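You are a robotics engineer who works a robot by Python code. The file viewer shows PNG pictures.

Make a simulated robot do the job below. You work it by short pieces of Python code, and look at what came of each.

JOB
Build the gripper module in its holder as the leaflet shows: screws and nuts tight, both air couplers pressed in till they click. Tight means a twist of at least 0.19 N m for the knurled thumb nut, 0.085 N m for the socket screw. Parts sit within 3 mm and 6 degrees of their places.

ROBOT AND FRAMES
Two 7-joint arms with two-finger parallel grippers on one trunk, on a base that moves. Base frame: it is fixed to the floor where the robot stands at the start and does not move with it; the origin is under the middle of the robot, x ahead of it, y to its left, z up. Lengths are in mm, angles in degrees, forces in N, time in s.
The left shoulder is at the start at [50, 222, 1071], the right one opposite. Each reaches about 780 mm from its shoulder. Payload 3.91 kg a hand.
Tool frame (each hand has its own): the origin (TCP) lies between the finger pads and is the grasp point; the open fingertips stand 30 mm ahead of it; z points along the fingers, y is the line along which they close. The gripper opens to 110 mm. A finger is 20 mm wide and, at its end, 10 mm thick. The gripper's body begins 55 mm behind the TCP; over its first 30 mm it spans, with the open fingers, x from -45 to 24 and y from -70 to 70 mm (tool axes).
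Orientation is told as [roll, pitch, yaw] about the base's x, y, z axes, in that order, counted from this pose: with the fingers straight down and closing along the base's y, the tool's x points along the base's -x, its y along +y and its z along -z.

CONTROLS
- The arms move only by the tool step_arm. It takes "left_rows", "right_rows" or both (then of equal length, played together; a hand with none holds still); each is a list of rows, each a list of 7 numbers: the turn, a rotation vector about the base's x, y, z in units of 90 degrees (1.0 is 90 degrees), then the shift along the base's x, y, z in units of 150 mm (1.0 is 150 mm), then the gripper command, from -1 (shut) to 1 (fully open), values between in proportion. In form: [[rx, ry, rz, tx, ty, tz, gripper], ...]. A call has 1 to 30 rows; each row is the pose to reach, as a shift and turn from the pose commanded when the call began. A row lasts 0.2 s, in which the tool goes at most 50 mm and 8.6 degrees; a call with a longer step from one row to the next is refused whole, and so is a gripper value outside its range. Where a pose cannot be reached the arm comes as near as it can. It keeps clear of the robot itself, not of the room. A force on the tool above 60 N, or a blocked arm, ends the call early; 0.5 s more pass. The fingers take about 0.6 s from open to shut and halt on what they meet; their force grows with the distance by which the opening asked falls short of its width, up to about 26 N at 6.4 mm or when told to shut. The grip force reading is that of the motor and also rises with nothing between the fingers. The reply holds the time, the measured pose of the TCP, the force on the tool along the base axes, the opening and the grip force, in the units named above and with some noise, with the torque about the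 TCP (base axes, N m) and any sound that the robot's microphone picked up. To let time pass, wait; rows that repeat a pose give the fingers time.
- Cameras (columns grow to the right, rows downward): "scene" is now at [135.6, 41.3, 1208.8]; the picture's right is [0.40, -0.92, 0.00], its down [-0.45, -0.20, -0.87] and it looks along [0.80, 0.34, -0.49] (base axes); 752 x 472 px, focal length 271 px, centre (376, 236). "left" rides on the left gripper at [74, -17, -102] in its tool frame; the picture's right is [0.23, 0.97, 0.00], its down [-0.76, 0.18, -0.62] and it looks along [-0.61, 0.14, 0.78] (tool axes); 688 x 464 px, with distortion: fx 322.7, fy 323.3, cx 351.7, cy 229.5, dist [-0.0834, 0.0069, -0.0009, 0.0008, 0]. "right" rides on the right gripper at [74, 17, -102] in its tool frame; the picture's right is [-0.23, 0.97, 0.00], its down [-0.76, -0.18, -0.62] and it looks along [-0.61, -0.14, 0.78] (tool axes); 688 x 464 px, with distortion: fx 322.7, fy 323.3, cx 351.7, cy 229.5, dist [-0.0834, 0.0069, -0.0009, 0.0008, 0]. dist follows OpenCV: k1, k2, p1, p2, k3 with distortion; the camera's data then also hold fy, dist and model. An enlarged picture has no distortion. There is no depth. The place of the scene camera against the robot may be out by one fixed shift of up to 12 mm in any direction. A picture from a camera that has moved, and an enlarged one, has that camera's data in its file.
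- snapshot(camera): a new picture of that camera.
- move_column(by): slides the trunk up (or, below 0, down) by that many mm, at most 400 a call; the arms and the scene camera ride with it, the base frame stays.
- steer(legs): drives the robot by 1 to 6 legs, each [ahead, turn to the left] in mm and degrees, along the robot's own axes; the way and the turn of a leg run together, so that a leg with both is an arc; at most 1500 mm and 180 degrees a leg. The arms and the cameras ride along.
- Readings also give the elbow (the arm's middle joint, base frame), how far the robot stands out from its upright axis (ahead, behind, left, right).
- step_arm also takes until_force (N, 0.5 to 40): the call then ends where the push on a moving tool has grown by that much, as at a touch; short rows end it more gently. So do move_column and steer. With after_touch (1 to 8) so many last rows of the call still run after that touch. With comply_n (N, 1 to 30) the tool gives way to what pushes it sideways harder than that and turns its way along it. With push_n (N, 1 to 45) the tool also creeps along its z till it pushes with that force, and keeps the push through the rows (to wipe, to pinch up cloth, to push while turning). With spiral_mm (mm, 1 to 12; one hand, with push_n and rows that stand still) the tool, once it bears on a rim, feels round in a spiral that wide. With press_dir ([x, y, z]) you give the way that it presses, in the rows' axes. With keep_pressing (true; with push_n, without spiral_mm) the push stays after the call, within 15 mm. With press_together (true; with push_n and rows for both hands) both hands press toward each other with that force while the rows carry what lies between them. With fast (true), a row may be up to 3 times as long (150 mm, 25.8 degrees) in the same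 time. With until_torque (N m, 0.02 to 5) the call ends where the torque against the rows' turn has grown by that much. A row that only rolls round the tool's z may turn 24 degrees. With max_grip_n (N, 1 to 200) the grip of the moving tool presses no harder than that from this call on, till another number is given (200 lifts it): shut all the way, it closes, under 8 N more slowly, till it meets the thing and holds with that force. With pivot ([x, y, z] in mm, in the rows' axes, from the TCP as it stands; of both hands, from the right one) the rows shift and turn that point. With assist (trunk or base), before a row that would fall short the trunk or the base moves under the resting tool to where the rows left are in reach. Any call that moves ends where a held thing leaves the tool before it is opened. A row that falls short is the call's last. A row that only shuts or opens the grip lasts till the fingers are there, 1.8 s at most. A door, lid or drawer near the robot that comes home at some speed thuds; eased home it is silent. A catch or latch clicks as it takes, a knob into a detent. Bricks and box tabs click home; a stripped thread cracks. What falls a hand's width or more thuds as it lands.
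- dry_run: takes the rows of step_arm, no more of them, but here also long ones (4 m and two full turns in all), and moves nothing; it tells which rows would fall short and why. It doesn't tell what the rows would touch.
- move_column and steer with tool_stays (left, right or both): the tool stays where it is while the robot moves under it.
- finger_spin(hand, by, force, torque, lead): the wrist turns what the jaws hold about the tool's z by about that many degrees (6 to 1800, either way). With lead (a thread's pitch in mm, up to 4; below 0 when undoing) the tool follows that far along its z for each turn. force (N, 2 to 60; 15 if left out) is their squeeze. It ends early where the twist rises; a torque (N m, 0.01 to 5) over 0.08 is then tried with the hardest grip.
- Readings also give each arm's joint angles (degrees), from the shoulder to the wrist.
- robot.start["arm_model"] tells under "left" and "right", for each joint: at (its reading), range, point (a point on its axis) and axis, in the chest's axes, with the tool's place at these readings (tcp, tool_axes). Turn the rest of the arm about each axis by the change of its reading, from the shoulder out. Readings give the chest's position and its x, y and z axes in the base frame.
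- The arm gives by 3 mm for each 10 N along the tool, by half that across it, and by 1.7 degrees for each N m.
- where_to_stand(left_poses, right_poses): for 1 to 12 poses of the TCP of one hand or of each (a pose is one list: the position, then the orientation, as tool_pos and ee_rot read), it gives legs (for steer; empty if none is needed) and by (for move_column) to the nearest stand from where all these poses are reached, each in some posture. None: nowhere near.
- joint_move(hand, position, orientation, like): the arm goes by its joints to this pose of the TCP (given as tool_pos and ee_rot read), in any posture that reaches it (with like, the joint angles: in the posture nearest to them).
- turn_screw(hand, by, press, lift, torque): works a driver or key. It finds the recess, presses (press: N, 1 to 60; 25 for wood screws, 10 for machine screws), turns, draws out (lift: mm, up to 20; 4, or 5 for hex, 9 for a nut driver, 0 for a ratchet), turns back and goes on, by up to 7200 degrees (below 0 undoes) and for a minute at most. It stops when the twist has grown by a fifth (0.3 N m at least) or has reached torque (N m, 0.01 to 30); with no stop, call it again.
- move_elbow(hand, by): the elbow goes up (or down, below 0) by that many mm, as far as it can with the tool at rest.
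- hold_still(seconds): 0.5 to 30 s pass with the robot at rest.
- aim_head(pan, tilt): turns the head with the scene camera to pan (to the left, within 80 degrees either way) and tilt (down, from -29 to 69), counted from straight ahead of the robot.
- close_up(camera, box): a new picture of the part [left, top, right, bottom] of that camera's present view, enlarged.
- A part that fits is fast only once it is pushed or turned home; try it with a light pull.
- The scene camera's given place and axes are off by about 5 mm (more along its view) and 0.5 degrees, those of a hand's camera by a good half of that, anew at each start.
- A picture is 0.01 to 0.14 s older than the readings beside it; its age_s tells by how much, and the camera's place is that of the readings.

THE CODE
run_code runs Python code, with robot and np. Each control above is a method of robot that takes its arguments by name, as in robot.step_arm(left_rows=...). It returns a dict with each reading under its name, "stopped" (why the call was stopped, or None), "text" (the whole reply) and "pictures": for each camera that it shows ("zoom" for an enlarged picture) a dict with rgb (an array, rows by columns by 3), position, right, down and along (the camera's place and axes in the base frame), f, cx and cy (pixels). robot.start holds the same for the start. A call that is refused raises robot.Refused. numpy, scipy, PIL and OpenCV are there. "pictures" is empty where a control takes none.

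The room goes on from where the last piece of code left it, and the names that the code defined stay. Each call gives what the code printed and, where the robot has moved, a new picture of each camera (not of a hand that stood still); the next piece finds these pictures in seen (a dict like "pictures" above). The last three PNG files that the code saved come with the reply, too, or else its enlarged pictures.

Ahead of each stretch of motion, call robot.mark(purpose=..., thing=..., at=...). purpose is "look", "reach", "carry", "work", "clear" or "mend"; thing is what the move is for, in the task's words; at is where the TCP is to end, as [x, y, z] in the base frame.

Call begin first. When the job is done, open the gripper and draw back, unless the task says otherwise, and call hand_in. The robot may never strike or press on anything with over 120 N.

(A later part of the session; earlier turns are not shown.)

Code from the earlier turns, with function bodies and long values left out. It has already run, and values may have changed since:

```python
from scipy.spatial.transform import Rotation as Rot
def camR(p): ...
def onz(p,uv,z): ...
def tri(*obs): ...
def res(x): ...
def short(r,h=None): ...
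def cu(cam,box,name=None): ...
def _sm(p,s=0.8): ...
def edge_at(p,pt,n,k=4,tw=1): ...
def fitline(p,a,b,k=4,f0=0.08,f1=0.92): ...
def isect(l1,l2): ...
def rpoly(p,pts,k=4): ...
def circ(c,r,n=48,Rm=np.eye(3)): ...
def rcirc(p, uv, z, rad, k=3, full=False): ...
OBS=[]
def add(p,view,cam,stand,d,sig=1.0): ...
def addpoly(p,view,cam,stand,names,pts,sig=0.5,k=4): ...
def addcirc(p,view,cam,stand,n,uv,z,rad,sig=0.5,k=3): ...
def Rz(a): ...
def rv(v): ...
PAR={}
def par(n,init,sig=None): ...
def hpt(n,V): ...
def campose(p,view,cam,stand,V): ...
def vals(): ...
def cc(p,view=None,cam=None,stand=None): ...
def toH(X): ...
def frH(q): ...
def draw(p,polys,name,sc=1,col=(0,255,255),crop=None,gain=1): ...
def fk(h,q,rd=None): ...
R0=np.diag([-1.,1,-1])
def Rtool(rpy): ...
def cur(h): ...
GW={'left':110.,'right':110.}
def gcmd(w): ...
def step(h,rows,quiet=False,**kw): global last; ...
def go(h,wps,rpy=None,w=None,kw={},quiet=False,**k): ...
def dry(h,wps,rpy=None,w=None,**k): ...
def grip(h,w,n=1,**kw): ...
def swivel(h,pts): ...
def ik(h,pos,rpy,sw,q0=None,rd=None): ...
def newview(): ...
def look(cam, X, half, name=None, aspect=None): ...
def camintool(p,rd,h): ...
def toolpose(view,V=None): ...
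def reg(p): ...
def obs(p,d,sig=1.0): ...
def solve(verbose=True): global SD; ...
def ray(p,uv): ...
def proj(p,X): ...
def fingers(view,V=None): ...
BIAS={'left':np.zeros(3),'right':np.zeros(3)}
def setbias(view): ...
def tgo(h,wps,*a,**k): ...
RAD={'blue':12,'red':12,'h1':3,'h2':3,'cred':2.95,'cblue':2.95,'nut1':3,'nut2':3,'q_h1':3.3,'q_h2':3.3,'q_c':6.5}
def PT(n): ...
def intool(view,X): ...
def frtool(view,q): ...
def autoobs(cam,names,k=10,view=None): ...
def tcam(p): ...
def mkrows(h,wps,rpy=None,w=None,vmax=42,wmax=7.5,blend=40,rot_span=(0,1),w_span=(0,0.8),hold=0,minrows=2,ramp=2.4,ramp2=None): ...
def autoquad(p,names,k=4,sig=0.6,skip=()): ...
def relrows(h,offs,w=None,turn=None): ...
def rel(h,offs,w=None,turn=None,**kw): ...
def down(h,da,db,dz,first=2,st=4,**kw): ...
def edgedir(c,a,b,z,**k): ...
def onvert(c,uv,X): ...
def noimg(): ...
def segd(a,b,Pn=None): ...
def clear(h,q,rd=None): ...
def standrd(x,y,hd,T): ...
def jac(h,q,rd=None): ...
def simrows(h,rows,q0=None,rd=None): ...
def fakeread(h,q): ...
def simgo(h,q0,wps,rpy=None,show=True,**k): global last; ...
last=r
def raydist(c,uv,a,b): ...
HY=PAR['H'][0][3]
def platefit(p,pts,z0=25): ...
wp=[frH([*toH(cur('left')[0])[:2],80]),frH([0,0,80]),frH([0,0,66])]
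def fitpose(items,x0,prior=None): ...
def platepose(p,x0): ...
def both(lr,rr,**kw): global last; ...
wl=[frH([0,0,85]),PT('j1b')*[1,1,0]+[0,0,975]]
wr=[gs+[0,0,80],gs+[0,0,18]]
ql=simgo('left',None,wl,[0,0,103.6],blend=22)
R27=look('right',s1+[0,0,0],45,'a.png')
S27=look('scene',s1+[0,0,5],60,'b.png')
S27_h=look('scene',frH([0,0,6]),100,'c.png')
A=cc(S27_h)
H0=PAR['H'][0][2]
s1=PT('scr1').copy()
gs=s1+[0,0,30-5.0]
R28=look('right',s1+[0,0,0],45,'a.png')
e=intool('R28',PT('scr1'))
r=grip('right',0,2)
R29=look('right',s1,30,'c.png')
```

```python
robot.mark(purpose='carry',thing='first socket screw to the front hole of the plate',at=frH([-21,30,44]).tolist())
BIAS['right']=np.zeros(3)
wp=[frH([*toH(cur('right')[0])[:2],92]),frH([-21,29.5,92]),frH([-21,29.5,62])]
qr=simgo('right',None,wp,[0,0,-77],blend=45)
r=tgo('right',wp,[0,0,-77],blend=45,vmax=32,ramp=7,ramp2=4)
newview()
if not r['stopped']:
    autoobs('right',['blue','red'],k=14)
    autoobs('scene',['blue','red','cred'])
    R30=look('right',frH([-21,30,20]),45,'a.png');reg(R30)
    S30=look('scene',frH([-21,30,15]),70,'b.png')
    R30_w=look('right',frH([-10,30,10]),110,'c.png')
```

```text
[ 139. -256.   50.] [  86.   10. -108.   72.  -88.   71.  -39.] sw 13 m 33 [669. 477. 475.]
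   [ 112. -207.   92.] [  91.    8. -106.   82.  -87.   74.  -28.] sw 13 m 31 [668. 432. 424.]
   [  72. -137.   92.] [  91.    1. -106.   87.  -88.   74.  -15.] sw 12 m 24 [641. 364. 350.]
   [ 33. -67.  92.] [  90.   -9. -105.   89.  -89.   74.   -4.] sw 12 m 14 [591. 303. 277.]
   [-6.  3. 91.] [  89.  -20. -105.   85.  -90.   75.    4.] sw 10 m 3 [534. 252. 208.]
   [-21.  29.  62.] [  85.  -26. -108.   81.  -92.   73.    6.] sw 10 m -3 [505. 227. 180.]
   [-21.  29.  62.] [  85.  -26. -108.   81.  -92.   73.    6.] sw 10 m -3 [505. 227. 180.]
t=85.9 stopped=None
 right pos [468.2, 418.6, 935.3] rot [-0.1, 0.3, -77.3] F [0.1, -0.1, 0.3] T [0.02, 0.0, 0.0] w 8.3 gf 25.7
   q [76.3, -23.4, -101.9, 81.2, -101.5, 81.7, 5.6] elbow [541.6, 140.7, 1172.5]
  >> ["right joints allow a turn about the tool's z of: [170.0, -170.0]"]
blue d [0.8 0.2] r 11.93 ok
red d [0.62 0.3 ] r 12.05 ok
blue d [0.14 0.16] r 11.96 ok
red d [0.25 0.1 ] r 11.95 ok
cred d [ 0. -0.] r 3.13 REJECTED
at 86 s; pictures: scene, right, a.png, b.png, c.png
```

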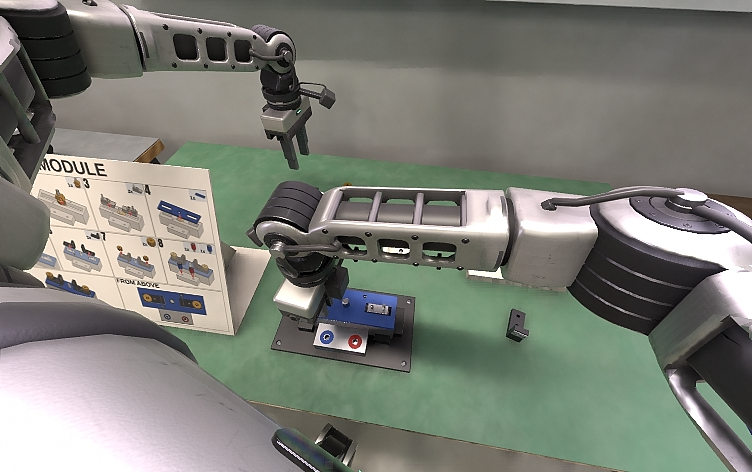

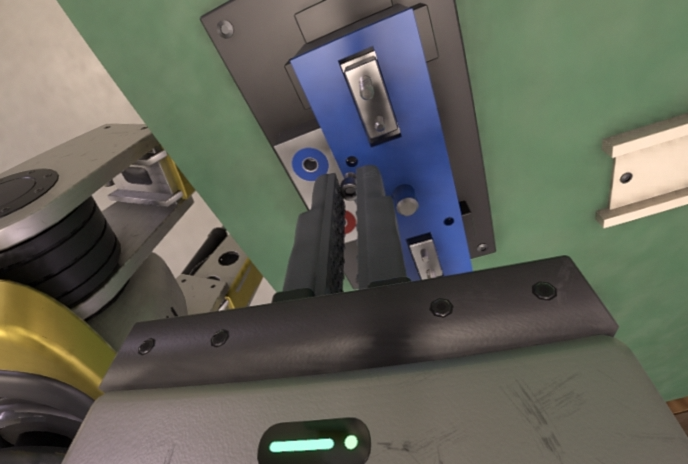

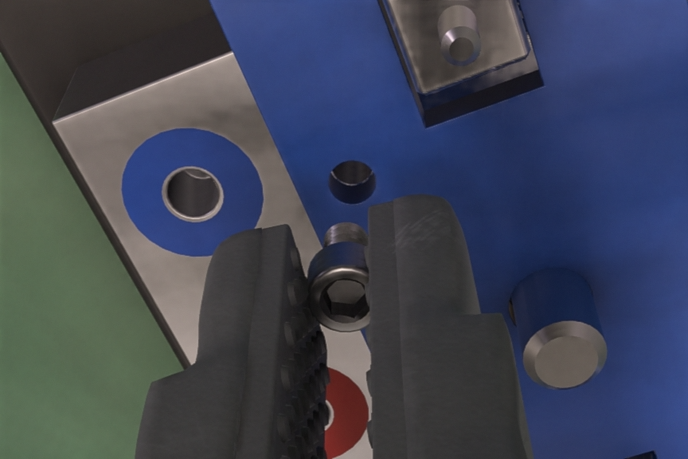

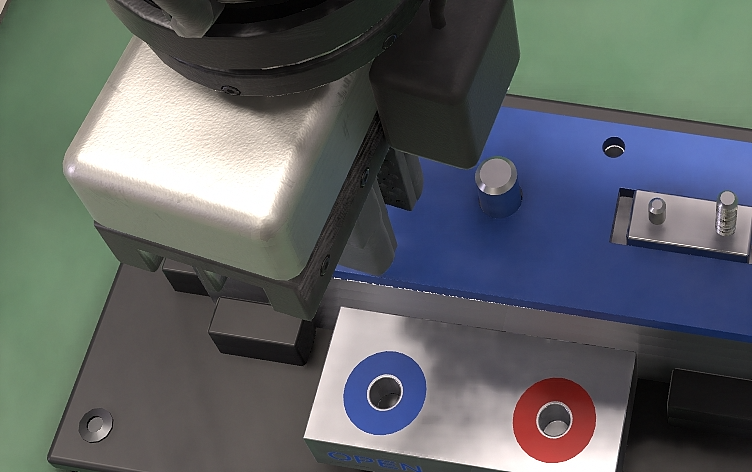

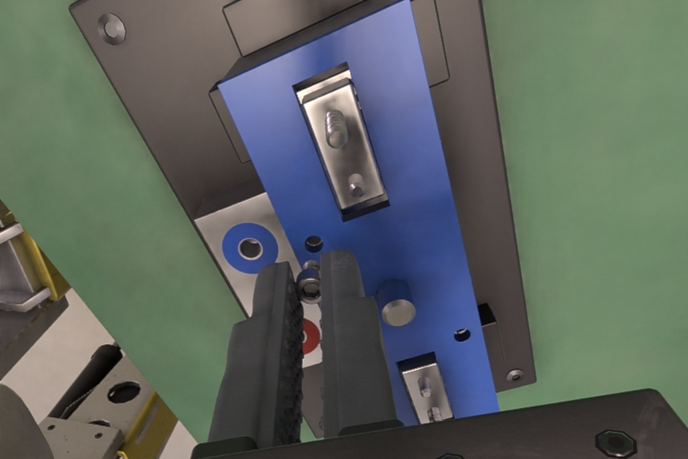

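```python
PAR['X_ph1']=[frH([-21.04,30.15,6.0]),frH([-21.04,30.15,6.0]),np.ones(3)*300];PAR['X_ph2']=[frH([21,-29.92,6.0]),frH([21,-29.92,6.0]),np.ones(3)*300]
RAD['ph1']=RAD['ph2']=3.38
A=cc(S27_h)
for n in('ph1','ph2'):
    q=rcirc(A,proj(A,PT(n))[0],H0+6,3.3,3);obs(S27_h,{n:q},0.5)
B=cc(R30);q,rr,C=rcirc(B,(352,182),H0+6,3.35,3,full=True);print(q,rr);obs(R30,{'ph1':q,'p_fl':(53,122)},0.8)
obs(R30_w,{'ph2':(462,334.5),'sc_fl':(110,31),'sc_br':(516,376)},0.8)
autoobs('scene',['ph2'])
solve(['X_ph','v_R30'])
print(toH(PT('ph1')),toH(PT('ph2')))
T=tcam(R30)
def screwpoly(x,y,z,Ls): return [circ([x,y,z+0.6],5),circ([x,y,z+6],5),circ([x,y,z+6+Ls-0.8],3)]
print(onz(T,(347,299),25.4),onz(tcam(R29),(340,229),25.4))
draw(T,screwpoly(0.4,0,25.4,10),'a.png',sc=3,crop=(270,140,430,350),gain=1.5)
t,Rt=toolpose('R30');print(toH(t),Rot.from_matrix(Rt@R0).as_euler('xyz',degrees=True),toH(frtool('R30',[0.4,0,41.4])))
for z in (62,40):
    for sw in (0,-10,-20):
        q,e,m=ik('right',frH([-21,30,z]),[0,0,-77],sw);print(z,sw,q.round(0),round(m),fk('right',q)[0][3].round(0))
print(swivel('right',fk('right',last['right_joint angles'])[0]),last['chest position'])
dry('right',[frH([-21,30,39])])
```

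```text
[351.75 181.95] 3.370934265237507
ph2 d [0.3  0.15] r 3.40 ok
rms 0.49166341112050727
X_ph1 [469.1  420.13 879.26] +- [0.2  0.22 0.56]
X_ph2 [529.66 378.76 879.27] +- [0.27 0.23 0.65]
v_R30 [-0.51 -0.09  0.56  0.05  0.04 -0.01] +- [0.38 0.38 0.37 0.05 0.05 0.05]
L23 true-reading [-0.77  0.82  0.3 ]
L25 true-reading [-0.46 -0.58  0.35]
R27 true-reading [-0.07  0.08  0.27]
R28 true-reading [ 0.24 -0.2   0.01]
R29 true-reading [-0.12  0.01 -0.28]
R30 true-reading [ 0.46  0.5  -0.3 ]
[-20.91  30.2    5.79] [ 21.12 -29.91   5.8 ]
[ 0.08  0.02 25.4 ] [-0.08 -0.16 25.4 ]
[-21.69  29.38  61.53] [ -0.08   0.25 -77.24] [-21.67  29.96  20.13]
62 0 [  79.  -24. -103.   81.  -99.   80.    5.] -1 [ 540.  145. 1179.]
62 -10 [  72.  -23.  -98.   81. -106.   86.    4.] 0 [ 535.  140. 1150.]
62 -20 [  65.  -22.  -93.   81. -114.   92.    2.] 1 [ 525.  137. 1121.]
40 0 [  76.  -25. -106.   79. -100.   78.    5.] -2 [ 536.  147. 1168.]
40 -10 [  70.  -23. -101.   79. -108.   84.    3.] 0 [ 531.  140. 1140.]
40 -20 [  63.  -22.  -96.   79. -115.   90.    1.] 1 [ 521.  136. 1112.]
-3.310357852532486 [230.7, 218.6, 1235.9]
2 rows; every row is in reach
at 86 s; pictures: scene, a.png
```

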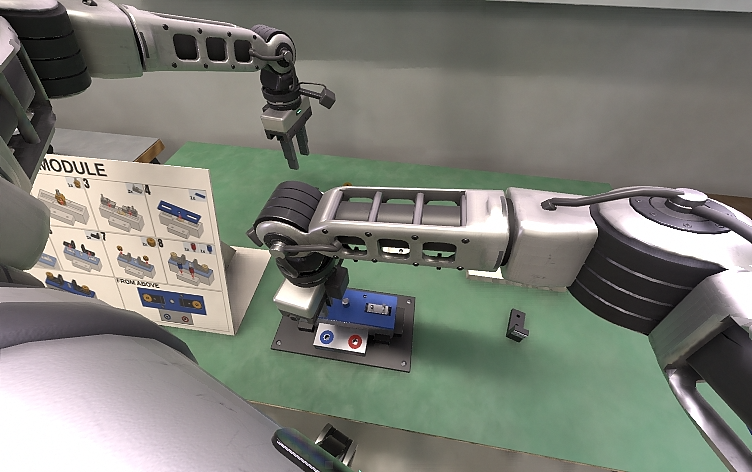

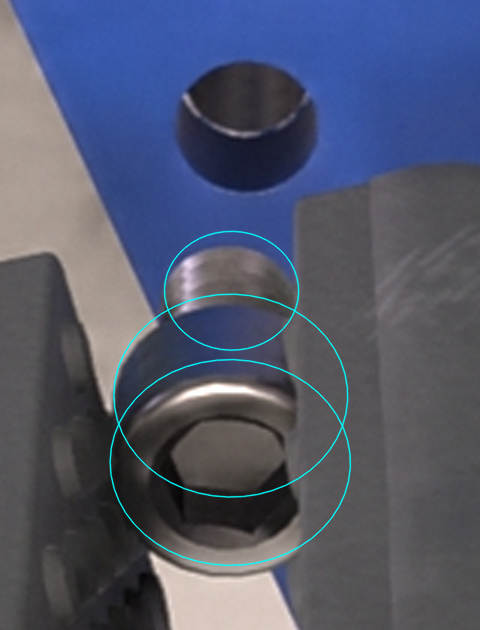

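```python
setbias('R30')
r=down('right',0.7,0.55,22.5,first=2,st=2.6,until_force=4)
print(toH(cur('right')[0]+BIAS['right']),last['chest position'])
newview()
autoobs('right',['blue','ph2'],k=12)
R31=look('right',frH([-21,30,10]),45,'a.png');reg(R31)
solve([])
t,Rt=toolpose('R31');print(toH(t),Rot.from_matrix(Rt@R0).as_euler('xyz',degrees=True),toH(frtool('R31',[0,0,41.4])))
```

```text
bias right [ 0.46  0.5  -0.3 ]
t=88.6 stopped=stopped in row 9 (right hand): the force on the tool changed by as much as was asked; the commanded pose now lies on the row's line, as far along as the tool got
 right pos [468.3, 418.6, 914.7] rot [0.0, 0.4, -77.3] F [0.5, -0.9, 0.2] T [0.01, -0.01, -0.03] w 8.2 gf 26.2
   q [73.1, -23.5, -103.5, 79.4, -104.1, 80.6, 4.7] elbow [536.2, 139.7, 1155.1]
  >> ["right joints allow a turn about the tool's z of: [160.0, -170.0]", "stopped in row 9 (right hand): the force on the tool changed by as much as was asked; the commanded pose now lies on the row's line, as far along as the tool got"]
[-21.59  29.35  40.93] [230.5, 218.6, 1235.5]
blue d [ 0.2  -1.58] r 12.01 ok
ph2 d [ 0.51 -1.47] r 3.41 ok
rms 0.4907374800957718
L25 true-reading [-0.54 -0.6   0.37]
R27 true-reading [-0.11  0.06  0.3 ]
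R28 true-reading [ 0.2  -0.22  0.04]
R29 true-reading [-0.15  0.03 -0.27]
R30 true-reading [ 0.4   0.42 -0.25]
R31 true-reading [ 0.97  0.61 -0.58]
[-21.    29.29  40.57] [ -0.06   0.3  -77.26] [-21.01  29.51  -0.83]
at 89 s; pictures: scene, right, a.png
```

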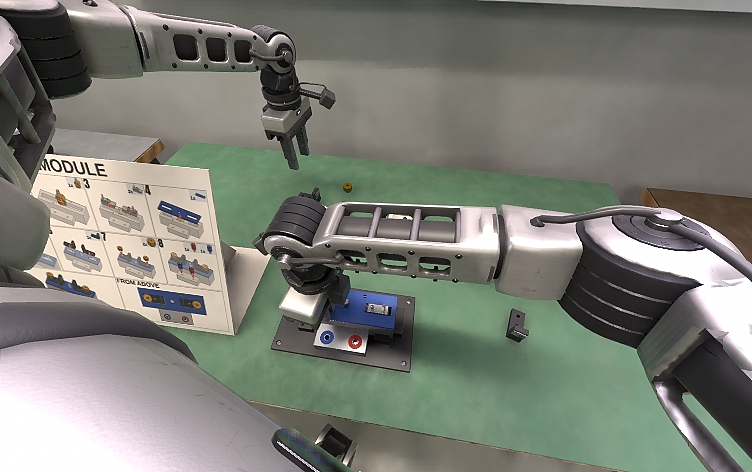

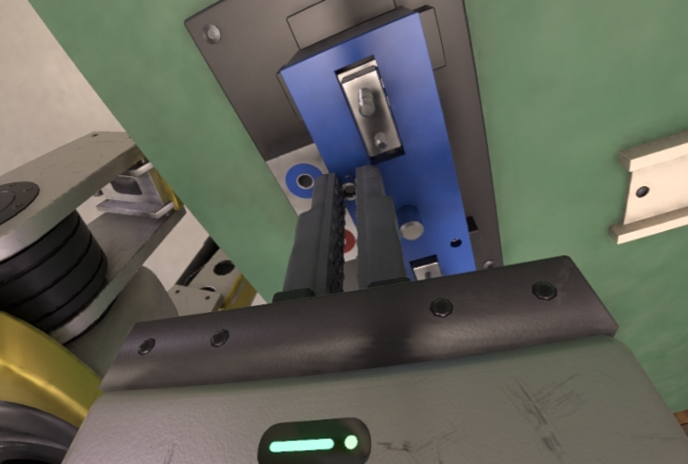

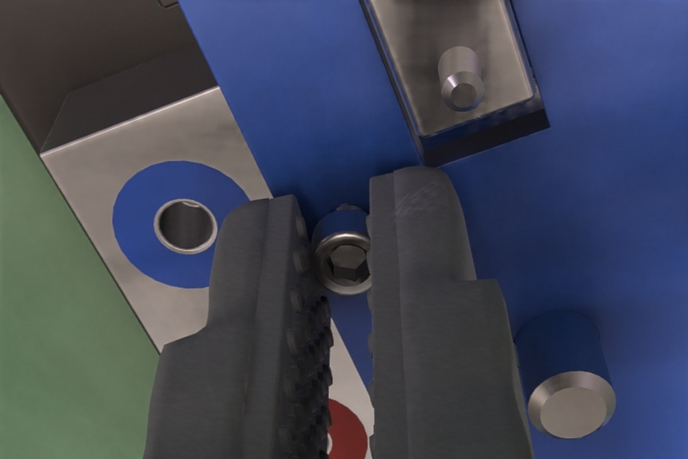

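```python
def spin(h,**kw):
    global last
    r=robot.finger_spin(hand=h,**kw);last=r;GW[h]=r[h+'_gripper_width'];short(r,h)
    print('  >>',[l for l in r['text'].split('\n') if not l.startswith(('t:','left_','right_','trunk travel','robot x','stands out','chest','head pan'))]);return r
robot.mark(purpose='work',thing='first socket screw: turn it in',at=frH([-21,30,38]).tolist())
r=rel('right',[[0,0.5,-0.3]],quiet=True)
r=spin('right',by=360,force=15,torque=0.06,lead=1.0)
newview()
autoobs('right',['blue','ph2'],k=12)
R32=look('right',frH([-21,30,10]),45,'a.png');reg(R32)
S32=look('scene',frH([-21,30,15]),70,'b.png')
solve([])
t,Rt=toolpose('R32');print(toH(t),Rot.from_matrix(Rt@R0).as_euler('xyz',degrees=True))
```

```text
>> ["right joints allow a turn about the tool's z of: [140.0, -170.0]"]
t=104.3 stopped=None
 right pos [468.6, 420.3, 913.4] rot [0.1, 0.5, -77.6] F [0.1, 0.1, -0.8] T [-0.01, -0.03, 0.01] w 15.2 gf 0.0
   q [69.6, -22.9, -100.9, 79.3, -108.1, 83.5, 4.1] elbow [533.5, 138.9, 1139.0]
  >> ['fingers rolled: 360.0', 'strokes: 4']
blue d [-0.32  0.63] r 12.04 ok
ph2 d [0.1  0.46] r 3.42 ok
rms 0.4903655066535446
R27 true-reading [-0.12  0.05  0.28]
R28 true-reading [ 0.19 -0.23  0.02]
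R29 true-reading [-0.15 -0.   -0.28]
R30 true-reading [ 0.38  0.44 -0.22]
R31 true-reading [ 0.96  0.66 -0.48]
R32 true-reading [ 0.43 -0.08 -0.18]
[-20.85  30.3   39.66] [  0.08   0.49 -77.56]
at 104 s; pictures: scene, right, a.png, b.png
```

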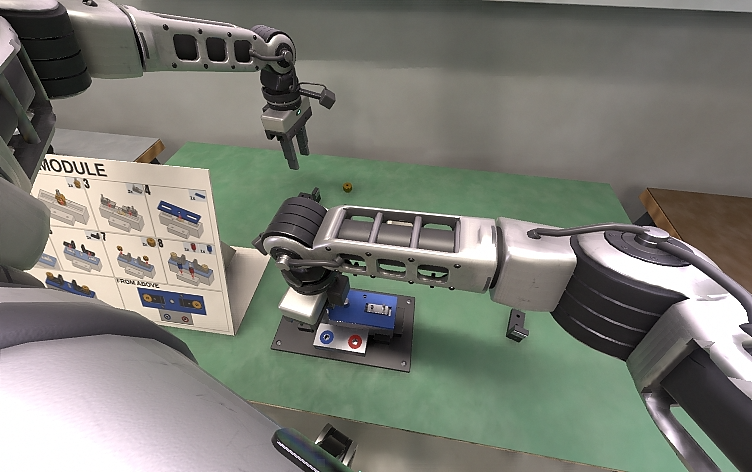

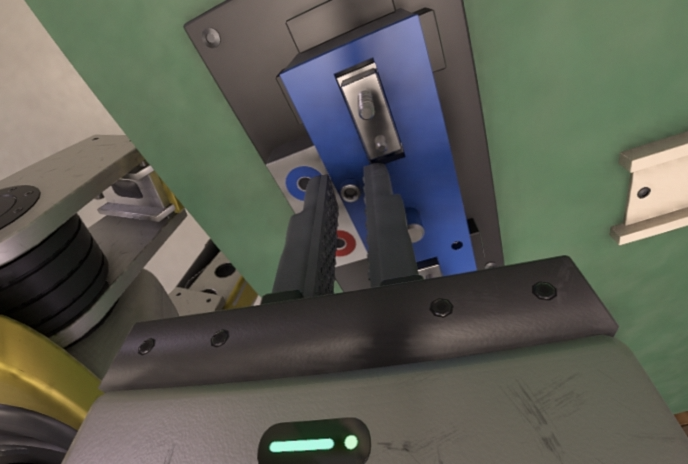

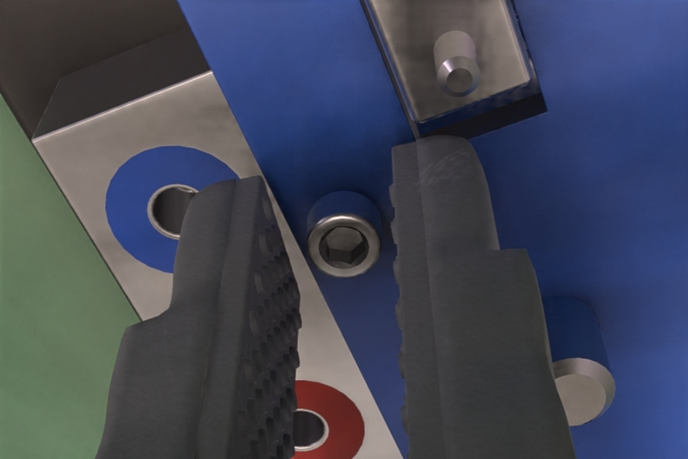

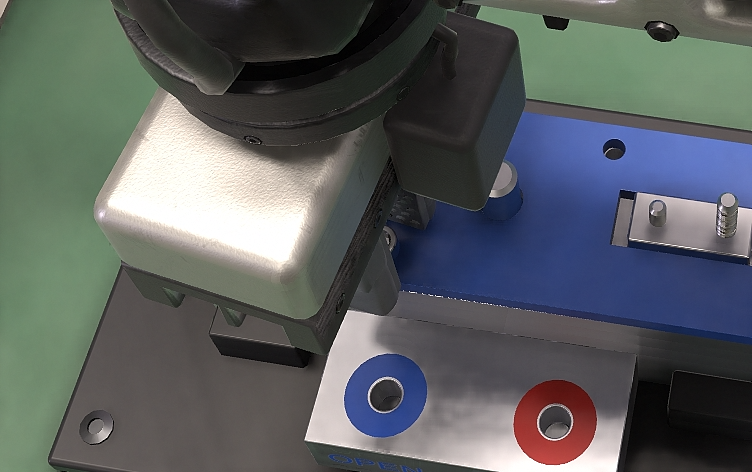

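```python
def axisz(c,uv,ab):
    X=frH([*ab,0]);o,d=ray(c,uv);s=np.linalg.lstsq(np.array([d,[0,0,-1.]]).T,X-o,rcond=None)[0];return round(s[1],2),toH(o+d*s[0])
print('before',axisz(cc(R31),(347,264),(-21,30.05)),'after',axisz(cc(R32),(343,246.5),(-21,30.05)))
B=cc(R32);z=axisz(B,(343,246.5),(-21,30.05))[0]
draw(B,[circ(frH([-21,30.05,z-0.6]),5),circ(frH([-21,30.05,z-6]),5)],'a.png',sc=3,crop=(270,140,430,330),gain=1.8)
B=cc(R31);z=axisz(B,(347,264),(-21,30.05))[0]
draw(B,[circ(frH([-21,30.05,z-0.6]),5),circ(frH([-21,30.05,z-6]),5)],'b.png',sc=3,crop=(270,140,430,330),gain=1.8)
```

```text
before (np.float64(15.58), array([-21.1 ,  30.09,  15.58])) after (np.float64(14.5), array([-21.11,  30.09,  14.5 ]))
at 104 s; pictures: a.png, b.png
```

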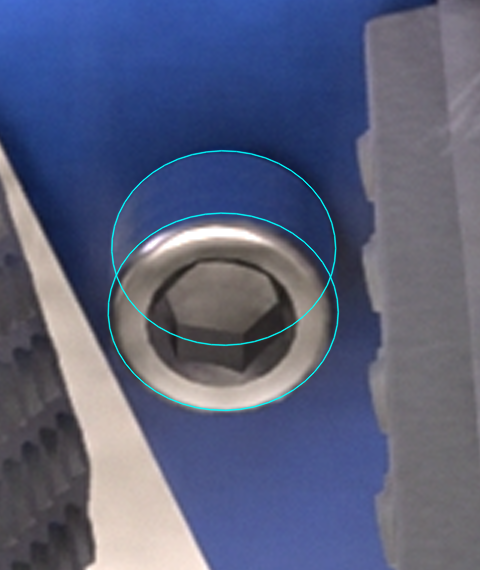

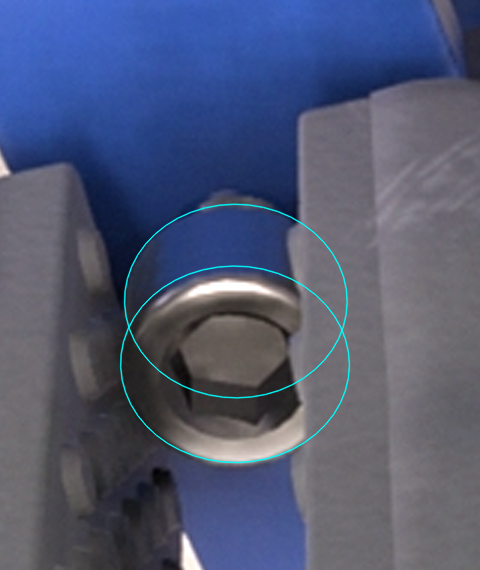

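```python
r=spin('right',by=1260,force=15,torque=0.14,lead=0.22)
print(r['text'])
newview()
autoobs('right',['blue','ph2'],k=12)
R33=look('right',frH([-21,30,10]),45,'a.png');reg(R33)
S33=look('scene',frH([-21,30,15]),70,'b.png')
solve([])
t,Rt=toolpose('R33');print(toH(t),Rot.from_matrix(Rt@R0).as_euler('xyz',degrees=True))
```

```text
t=161.0 stopped=the grip shut on nothing
 right pos [469.9, 429.6, 913.7] rot [1.8, 0.9, -16.4] F [0.2, 0.1, -0.7] T [-0.01, -0.01, 0.06] w 29.4 gf 15.3
   q [74.4, -24.7, -104.6, 77.8, -102.6, 77.5, -56.5] elbow [534.0, 146.3, 1161.5]
  >> ['fingers rolled: 1081.0', 'strokes: 8', 'stopped: the grip shut on nothing']
t: 161.0
left_tool_pos: [718.6, 665.1, 975.3]
left_ee_rot: [0.0, 0.1, 103.9]
left_force: [-0.5, -0.4, 0.4]
left_mean force: [-0.03, -0.09, 0.18]
left_ft_torque: [-0.03, 0.02, -0.01]
left_gripper_width: 44.5
left_grasp_force: 0.1
left_joint angles: [96.3, 57.6, -114.6, 70.5, -79.9, 73.1, -67.1]
left_elbow: [444.0, 691.4, 1248.5]
right_tool_pos: [469.9, 429.6, 913.7]
right_ee_rot: [1.8, 0.9, -16.4]
right_force: [0.2, 0.1, -0.7]
right_mean force: [0.08, -0.09, 0.15]
right_ft_torque: [-0.01, -0.01, 0.06]
right_gripper_width: 29.4
right_grasp_force: 15.3
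right_joint angles: [74.4, -24.7, -104.6, 77.8, -102.6, 77.5, -56.5]
right_elbow: [534.0, 146.3, 1161.5]
trunk travel left (down, up): [-477.0, 5.0]
robot x, y, heading: [232.8, 217.0, 1.8]
stands out: [560.0, 293.0, 529.0, 293.0]
chest position: [231.4, 218.8, 1235.6]
chest axes: [[0.9996, 0.0282, 0.0], [-0.0282, 0.9996, 0.0], [0.0, 0.0, 1.0]]
head pan, tilt: [28.1, 52.0]
fingers rolled: 1081.0
strokes: 8
stopped: the grip shut on nothing
blue d [-0.8  -1.17] r 11.99 ok
ph2 d [-0.67 -1.4 ] r 3.39 ok
rms 0.49013229543582093
R28 true-reading [ 0.21 -0.23  0.03]
R29 true-reading [-0.12  0.01 -0.28]
R30 true-reading [ 0.35  0.41 -0.19]
R31 true-reading [ 0.93  0.63 -0.44]
R32 true-reading [ 0.4  -0.11 -0.14]
R33 true-reading [ 0.42  0.36 -0.2 ]
[-16.16  38.99  39.95] [  1.82   0.85 -16.41]
at 162 s; pictures: scene, right, a.png, b.png
```

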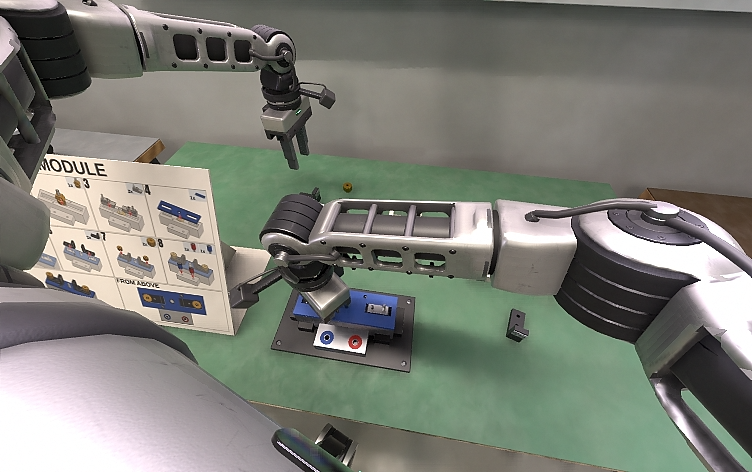

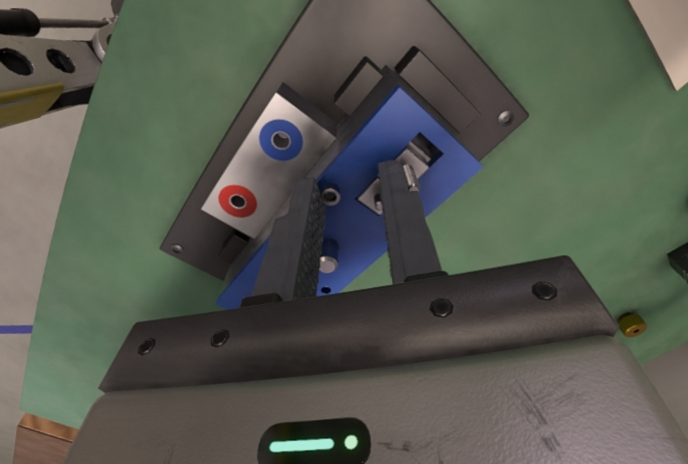

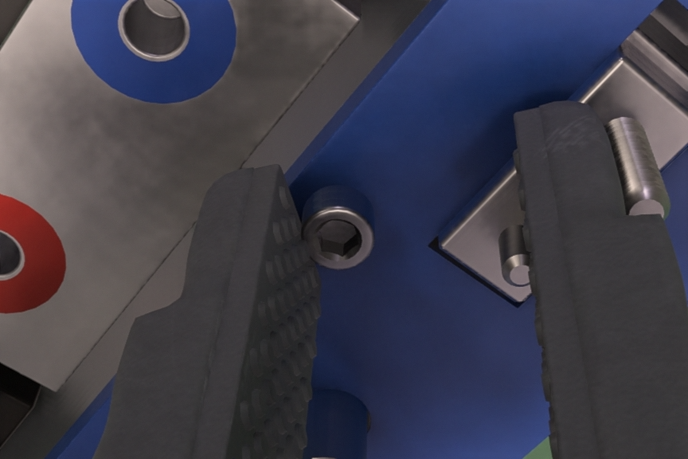

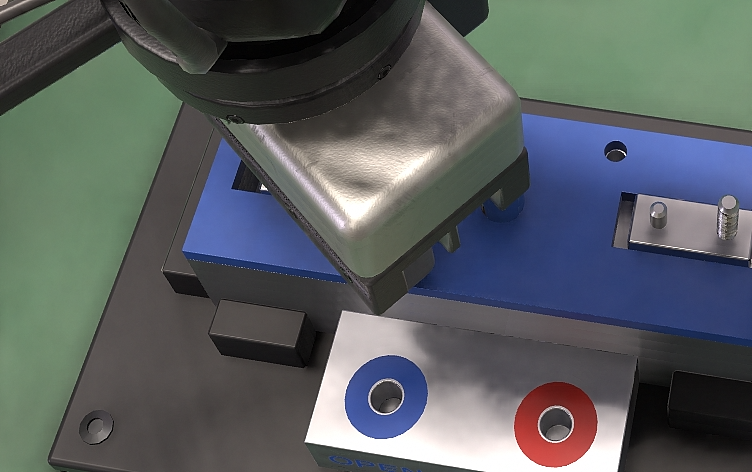

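```python
autoobs('scene',['blue','red']);solve([])
B=cc(R33);H0=PAR['H'][0][2]
print('head',axisz(B,(339,239),(-21,30.05)))
print('pin',toH(onz(B,(521,276),H0+16.9)),'stud',toH(onz(B,(647,213),H0+28.4)),'boss corner',toH(onz(B,(438,247),H0+8.2)),toH(onz(B,(620,54),H0+8.2)))
print('pin',axisz(B,(521,276),(0.3,43)))
A=cc(S33);q,rr,C=rcirc(A,(616,151),H0+5.85,3.3,3,full=True);print('plate h2',toH(C),rr);print('studR',toH(onz(A,(729,202),H0+28.4)),'plate fl',toH(onz(A,(182,251),H0+5.9)))
for n,X in [('pin',onz(B,(521,276),H0+16.9)),('stud',onz(B,(647,213),H0+28.4)),('head',frH([-21,30,12])),('rod',frH([0,0,22]))]: print(n,intool('R33',X))
R33_z=look('right',frH([-21,30,10]),20,'a.png')
R33_w=look('right',frH([-5,35,12]),75,'b.png')
```

```text
blue d [-0.54 -0.73] r 11.94 ok
red d [-0.53 -0.72] r 11.93 ok
rms 0.48909681316195724
R28 true-reading [ 0.21 -0.23  0.03]
R29 true-reading [-0.12  0.02 -0.28]
R30 true-reading [ 0.35  0.42 -0.19]
R31 true-reading [ 0.93  0.63 -0.44]
R32 true-reading [ 0.4  -0.11 -0.14]
R33 true-reading [ 0.42  0.36 -0.2 ]
head (np.float64(11.63), array([-20.73,  30.24,  11.63]))
pin [-0.51 43.29 16.9 ] stud [-1.02 63.73 28.4 ] boss corner [-8.13 35.96  8.2 ] [-8.63 71.43  8.2 ]
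pin (np.float64(15.69), array([ 0.12, 42.78, 15.69]))
plate h2 [ 21.02 -30.06   5.85] 3.3957462756569976
studR [  0.29 -66.79  28.4 ] plate fl [-29.18  87.79   5.9 ]
pin [-10.22  12.14  23.3 ]
stud [ 2.68 28.49 12.5 ]
head [ -1.98 -10.97  27.59]
rod [-36.67 -21.89  16.72]
at 167 s; pictures: a.png, b.png
```

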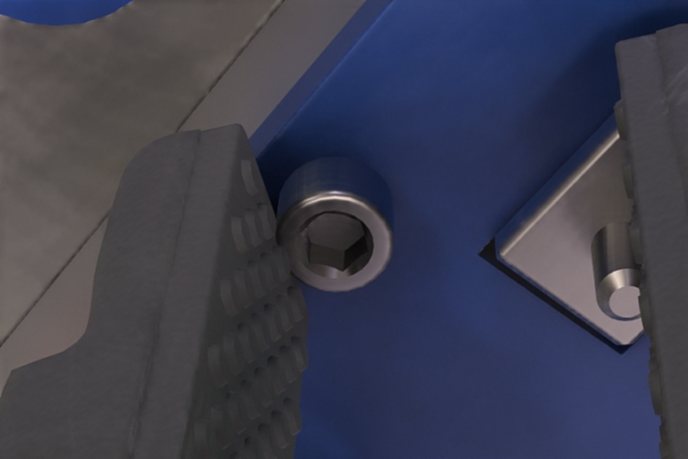

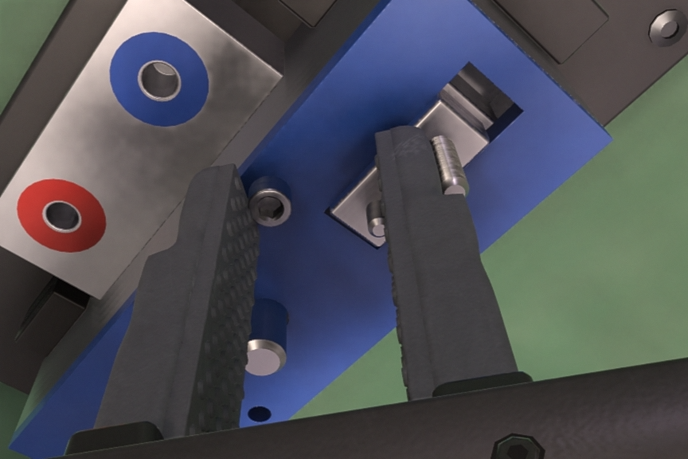

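```python
robot.mark(purpose='mend',thing='left slider: let go and nudge it back to its place',at=frH([-16,41,44]).tolist())
r=step('right',relrows('right',[[0,0,0],[0,0,0],[0,0,2],[0,0,4]],w=33.5))
newview()
autoobs('right',['blue','red'],k=12)
R34=look('right',frH([-5,50,14]),45,'a.png');reg(R34)
solve([])
t,Rt=toolpose('R34');print(toH(t),Rot.from_matrix(Rt@R0).as_euler('xyz',degrees=True))
```

```text
t=168.2 stopped=None
 right pos [470.1, 429.1, 917.0] rot [1.8, 0.9, -16.7] F [-0.2, 0.5, -0.5] T [0.04, 0.01, 0.03] w 34.2 gf 0.0
   q [68.9, -23.4, -99.5, 78.2, -109.0, 83.4, -57.7] elbow [528.4, 140.3, 1135.0]
  >> ["right joints allow a turn about the tool's z of: [70.0, -110.0]"]
blue d [ 0.3 -1.7] r 12.00 ok
red d [ 0.04 -1.92] r 11.98 ok
rms 0.49397664635310873
R29 true-reading [-0.11  0.06 -0.29]
R30 true-reading [ 0.34  0.44 -0.19]
R31 true-reading [ 0.92  0.66 -0.44]
R32 true-reading [ 0.39 -0.09 -0.14]
R33 true-reading [ 0.41  0.38 -0.21]
R34 true-reading [ 0.28 -0.44  0.08]
[-16.57  37.73  43.54] [  1.78   0.85 -16.68]
at 168 s; pictures: scene, right, a.png
```

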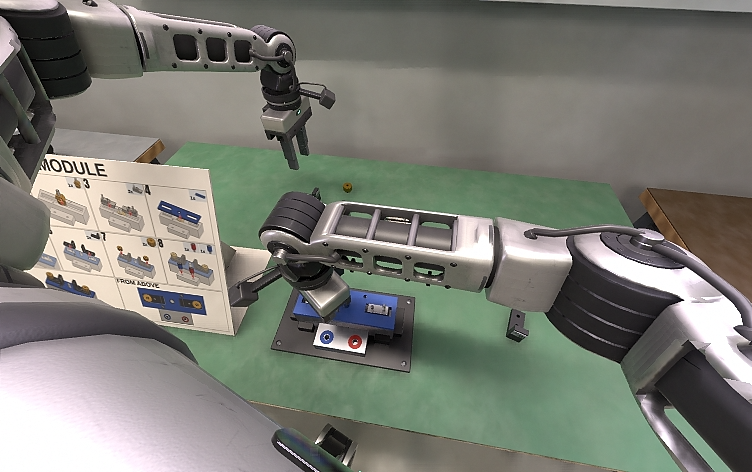

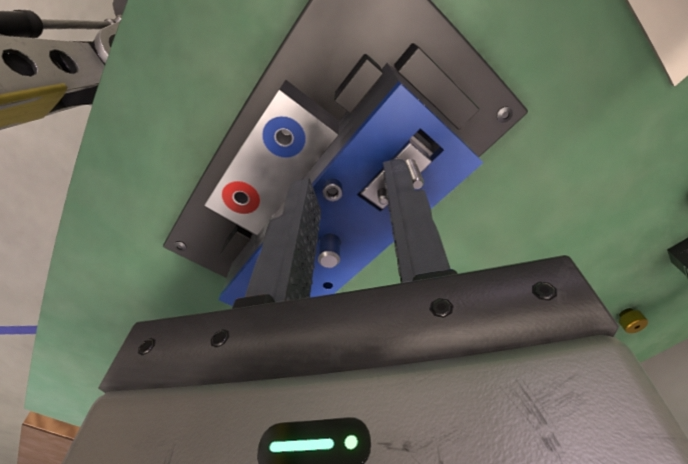

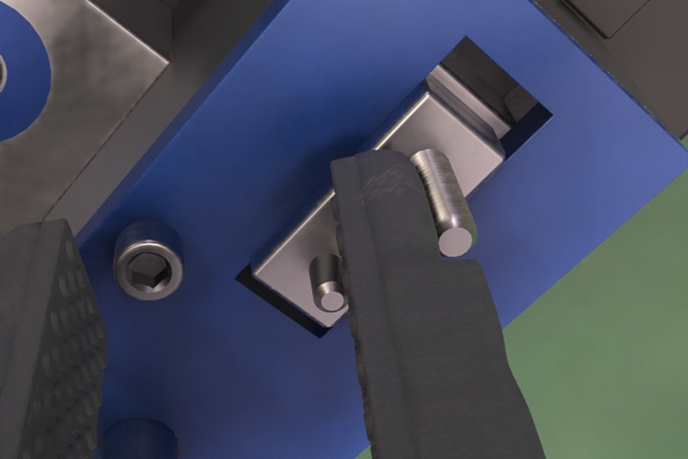

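```python
B=cc(R34);X=onz(B,(455,242),H0+28.4);print('stud',toH(X),intool('R34',X),'pin',toH(onz(B,(333,301),H0+16.5)),'head',axisz(B,(148,271),(-21,30.05)))
need=67.0-toH(X)[1];print(need)
r=rel('right',[[0,need*f,0] for f in (0.25,0.5,0.75,1.0)],until_force=8)
newview()
autoobs('right',['blue','red'],k=12)
R35=look('right',frH([-5,50,14]),45,'a.png');reg(R35)
solve([])
t,Rt=toolpose('R35');print(toH(t),Rot.from_matrix(Rt@R0).as_euler('xyz',degrees=True))
B=cc(R35);q,rr,C=rcirc(B,proj(B,frH([0,66.7,28.4]))[0],H0+28.4,2.0,8,full=True);print(q,rr,toH(C))
```

```text
stud [ 0.14 64.34 28.41] [ 2.66 30.8  16.14] pin [ 0.32 44.16 16.51] head (np.float64(12.1), array([-20.97,  30.07,  12.1 ]))
2.660591398249224
t=169.3 stopped=None
 right pos [469.6, 430.4, 918.5] rot [1.8, 0.9, -16.7] F [-1.4, -0.8, 0.5] T [-0.02, 0.03, -0.01] w 33.4 gf 0.0
   q [67.0, -23.7, -97.9, 77.5, -111.1, 85.3, -58.4] elbow [524.3, 142.7, 1128.2]
  >> ["right joints allow a turn about the tool's z of: [0.0, -110.0]"]
blue d [-0.66 -0.29] r 11.96 ok
red d [-0.94 -0.39] r 11.94 ok
rms 0.49867834963805063
R30 true-reading [ 0.33  0.42 -0.18]
R31 true-reading [ 0.91  0.64 -0.43]
R32 true-reading [ 0.38 -0.11 -0.13]
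R33 true-reading [ 0.41  0.35 -0.21]
R34 true-reading [ 0.28 -0.47  0.09]
R35 true-reading [-0.04  0.4  -0.13]
[-16.57  40.05  44.83] [  1.72   0.84 -16.68]
[473.23 215.99] 2.1240582903975818 [-0.18 66.82 28.4 ]
at 169 s; pictures: scene, a.png
```

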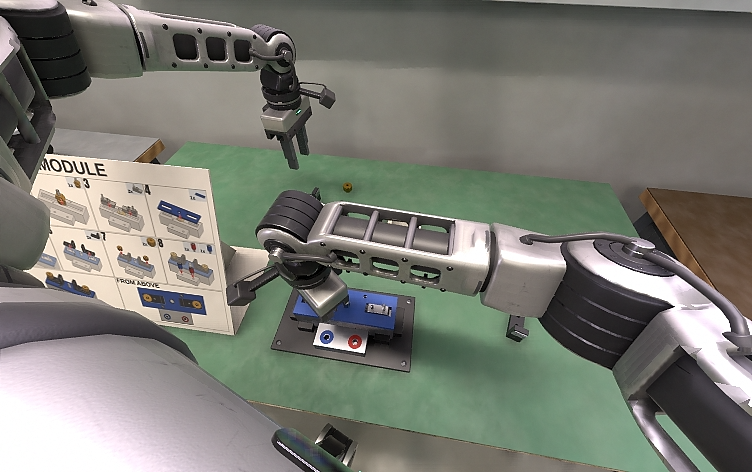

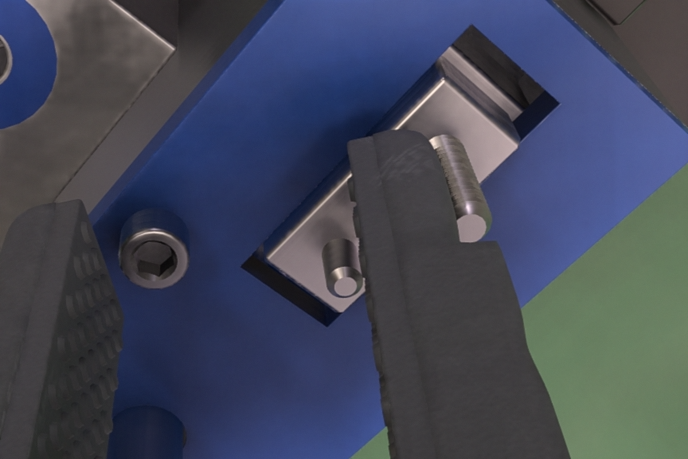

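```python
def fingergap(ab,yaw,w,rects):
    # least distance of the two fingertips' outlines from rectangles (a0,a1,b0,b1) in the housing's frame
    Rm=Rz(yaw-HY)[:2,:2];pts=[]
    for s in(1,-1):
        for x in np.linspace(-10,10,21):
            for y in np.linspace(w/2,w/2+11,12): pts.append(np.array(ab)+Rm@[x,s*y])
    pts=np.array(pts);return min(np.hypot(np.maximum(0,np.maximum(a0-pts[:,0],pts[:,0]-a1)),np.maximum(0,np.maximum(b0-pts[:,1],pts[:,1]-b1))).min() for a0,a1,b0,b1 in rects)
print([(y,round(fingergap((-21,30),y,18,[(-8.3,8.3,38.6,75)]),1),round(fingergap((-21,30),y,9,[(-8.3,8.3,38.6,75)]),1)) for y in range(-70,-181,-10)])
setbias('R35');t=toolpose('R35')[0]
robot.mark(purpose='mend',thing='first socket screw: centre on its head again',at=frH([-21,30,37]).tolist())
r=tgo('right',[t+Rz(HY)@[-0.3,-0.7,7],frH([-21,30.05,52]),frH([-21,30.05,41])],[0,0,-90],18,vmax=6,blend=3,rot_span=(0.3,0.75),w_span=(0.25,0.55),kw=dict(until_force=8))
newview()
autoobs('right',['blue','ph2'],k=12)
R36=look('right',frH([-21,30,10]),45,'a.png');reg(R36)
solve([])
t,Rt=toolpose('R36');print(toH(t),Rot.from_matrix(Rt@R0).as_euler('xyz',degrees=True),intool('R36',frH([-21,30.05,11.9])))
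```

```text
[(-70, np.float64(0.0), np.float64(0.0)), (-80, np.float64(0.8), np.float64(0.9)), (-90, np.float64(2.5), np.float64(2.6)), (-100, np.float64(4.6), np.float64(3.9)), (-110, np.float64(6.9), np.float64(4.8)), (-120, np.float64(9.2), np.float64(6.1)), (-130, np.float64(8.4), np.float64(6.2)), (-140, np.float64(6.2), np.float64(4.9)), (-150, np.float64(4.3), np.float64(3.9)), (-160, np.float64(2.5), np.float64(2.5)), (-170, np.float64(0.0), np.float64(0.0)), (-180, np.float64(0.0), np.float64(0.0))]
bias right [-0.04  0.4  -0.13]
t=172.5 stopped=None
 right pos [468.8, 420.2, 913.4] rot [0.2, -0.1, -89.8] F [-0.1, 0.5, 0.0] T [0.02, -0.02, -0.03] w 16.5 gf 0.1
   q [63.2, -22.6, -95.8, 78.6, -115.4, 90.0, 14.0] elbow [520.5, 137.2, 1111.2]
  >> ["right joints allow a turn about the tool's z of: [0.0, -180.0]"]
blue d [0.28 0.5 ] r 12.01 ok
ph2 d [ 0.33 -0.68] r 3.42 ok
rms 0.5126459476257212
R31 true-reading [ 0.85  0.49 -0.46]
R32 true-reading [ 0.32 -0.24 -0.16]
R33 true-reading [ 0.38  0.3  -0.15]
R34 true-reading [ 0.27 -0.51  0.05]
R35 true-reading [-0.05  0.36 -0.16]
R36 true-reading [0.66 1.31 0.51]
[-19.91  31.42  40.36] [  0.18  -0.03 -89.8 ] [-1.65 -0.63 28.46]
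at 173 s; pictures: scene, right, a.png
```

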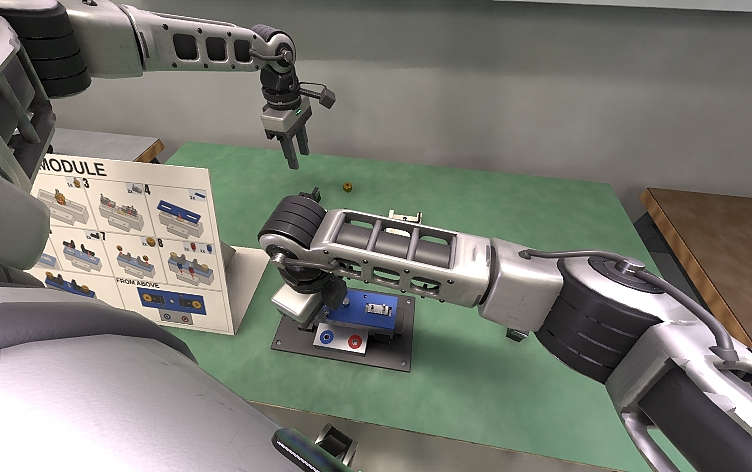

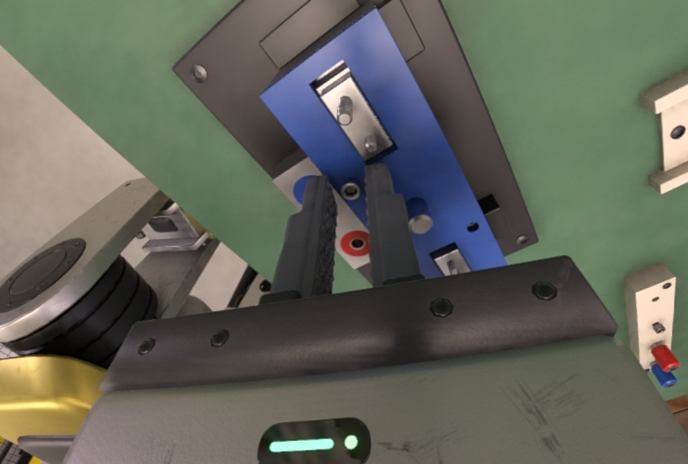

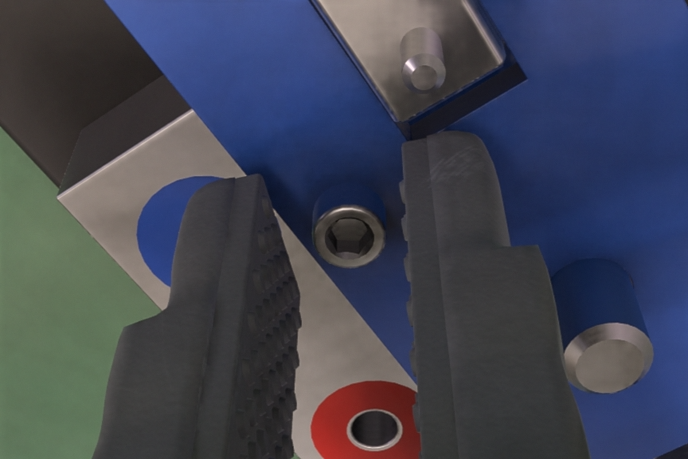

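```python
OBS[:]=[o for o in OBS if not(o[1]=='R36' and o[4]=='blue')]
autoobs('right',['red'],k=12)
obs(R36,{'p_fl':(57,197),'hd1':(348,237.5)},0.8);obs(R34,{'hd1':(148,271)},1);obs(R35,{'hd1':(153,259.5)},1);obs(R33,{'hd1':(339,239)},1)
solve(['X_hd1'])
print(toH(PT('hd1')))
t,Rt=toolpose('R36');print(toH(t),Rot.from_matrix(Rt@R0).as_euler('xyz',degrees=True),intool('R36',frH([-21,30.05,11.9])),intool('R36',PT('hd1')))
d=np.array([-21,30.05,36.8])-toH(t);print(d)
rows=relrows('right',[d])+[relrows('right',[d],turn=[0,0,-a])[0] for a in range(8,70,8)]
print(robot.dry_run(right_rows=rows)['text'])
```

```text
red d [-0.15  0.14] r 11.94 ok
rms 0.5293505569967909
  out R36 p_fl [-1.75  3.11]
X_hd1 [469.08 419.88 885.27] +- [0.18 0.2  0.53]
R31 true-reading [ 0.86  0.53 -0.39]
R32 true-reading [ 0.32 -0.2  -0.09]
R33 true-reading [ 0.36  0.26 -0.11]
R34 true-reading [ 0.24 -0.47  0.06]
R35 true-reading [-0.08  0.44 -0.12]
R36 true-reading [0.69 1.32 0.6 ]
[-20.83  30.04  11.74]
[-19.87  31.42  40.47] [  0.17  -0.03 -89.77] [-1.67 -0.67 28.57] [-1.62 -0.51 28.73]
[-1.13 -1.37 -3.67]
every row is in reach
at 173 s; pictures: scene, 571_zoom.png
```

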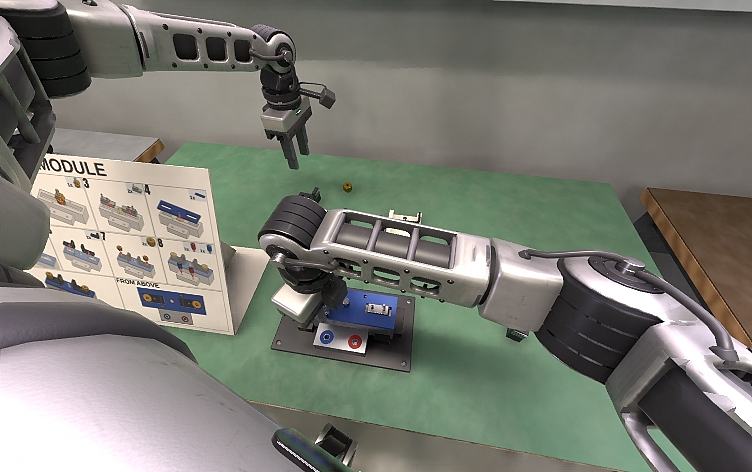

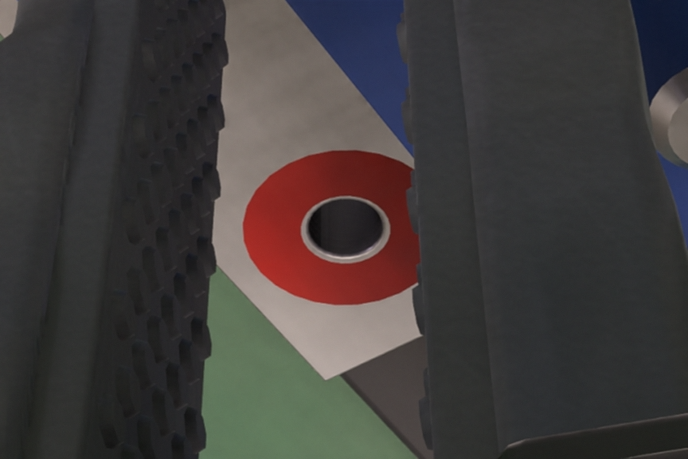

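```python
def resid(view):
    V=vals()
    for p,v,cam,stand,n,uv,sig in OBS:
        if v==view and not isinstance(n,tuple):
            c=cc(p,v,cam,stand);print('  ',v,n,(proj(c,PT(n))[0]-uv).round(1),(toH(onz(c,uv,PT(n)[2]))-toH(PT(n)))[:2])
resid('R36');resid('R35')
r=rel('right',[[-1.05,-1.35,-1.5],[-1.05,-1.35,-3.6],[-1.05,-1.35,-3.6]],until_force=5)
newview()
autoobs('right',['red','ph2'],k=12)
R37=look('right',frH([-21,30,10]),45,'a.png');reg(R37)
R37_w=look('right',frH([-10,30,10]),110,'b.png')
print(onz(tcam(R37),proj(cc(R37),PT('hd1'))[0],25.1))
```

```text
R36 ph2 [ 0.1 -1.8] [-0.09 -0.2 ]
   R36 red [0.8 0.2] [-0.06  0.08]
   R36 p_fl [-1.7  3.1] [0.63 0.27]
   R36 hd1 [0.1 0.1] [0.   0.02]
   R35 blue [-1.3 -0.4] [0.12 0.04]
   R35 red [1.  0.7] [-0.13  0.02]
   R35 hd1 [ 0.7 -0.4] [-0.04 -0.12]
t=173.3 stopped=None
 right pos [467.2, 419.9, 909.6] rot [0.2, -0.1, -89.7] F [0.9, -1.2, 1.2] T [-0.02, 0.0, -0.01] w 16.5 gf 0.1
   q [62.8, -22.3, -96.2, 78.9, -115.7, 89.6, 14.0] elbow [518.6, 136.5, 1111.2]
  >> ["right joints allow a turn about the tool's z of: [20.0, -190.0]"]
red d [-0.56 -0.43] r 11.98 ok
ph2 d [-0.36 -0.8 ] r 3.41 ok
[ 0.64  1.03 25.1 ]
at 173 s; pictures: scene, right, a.png, b.png
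```

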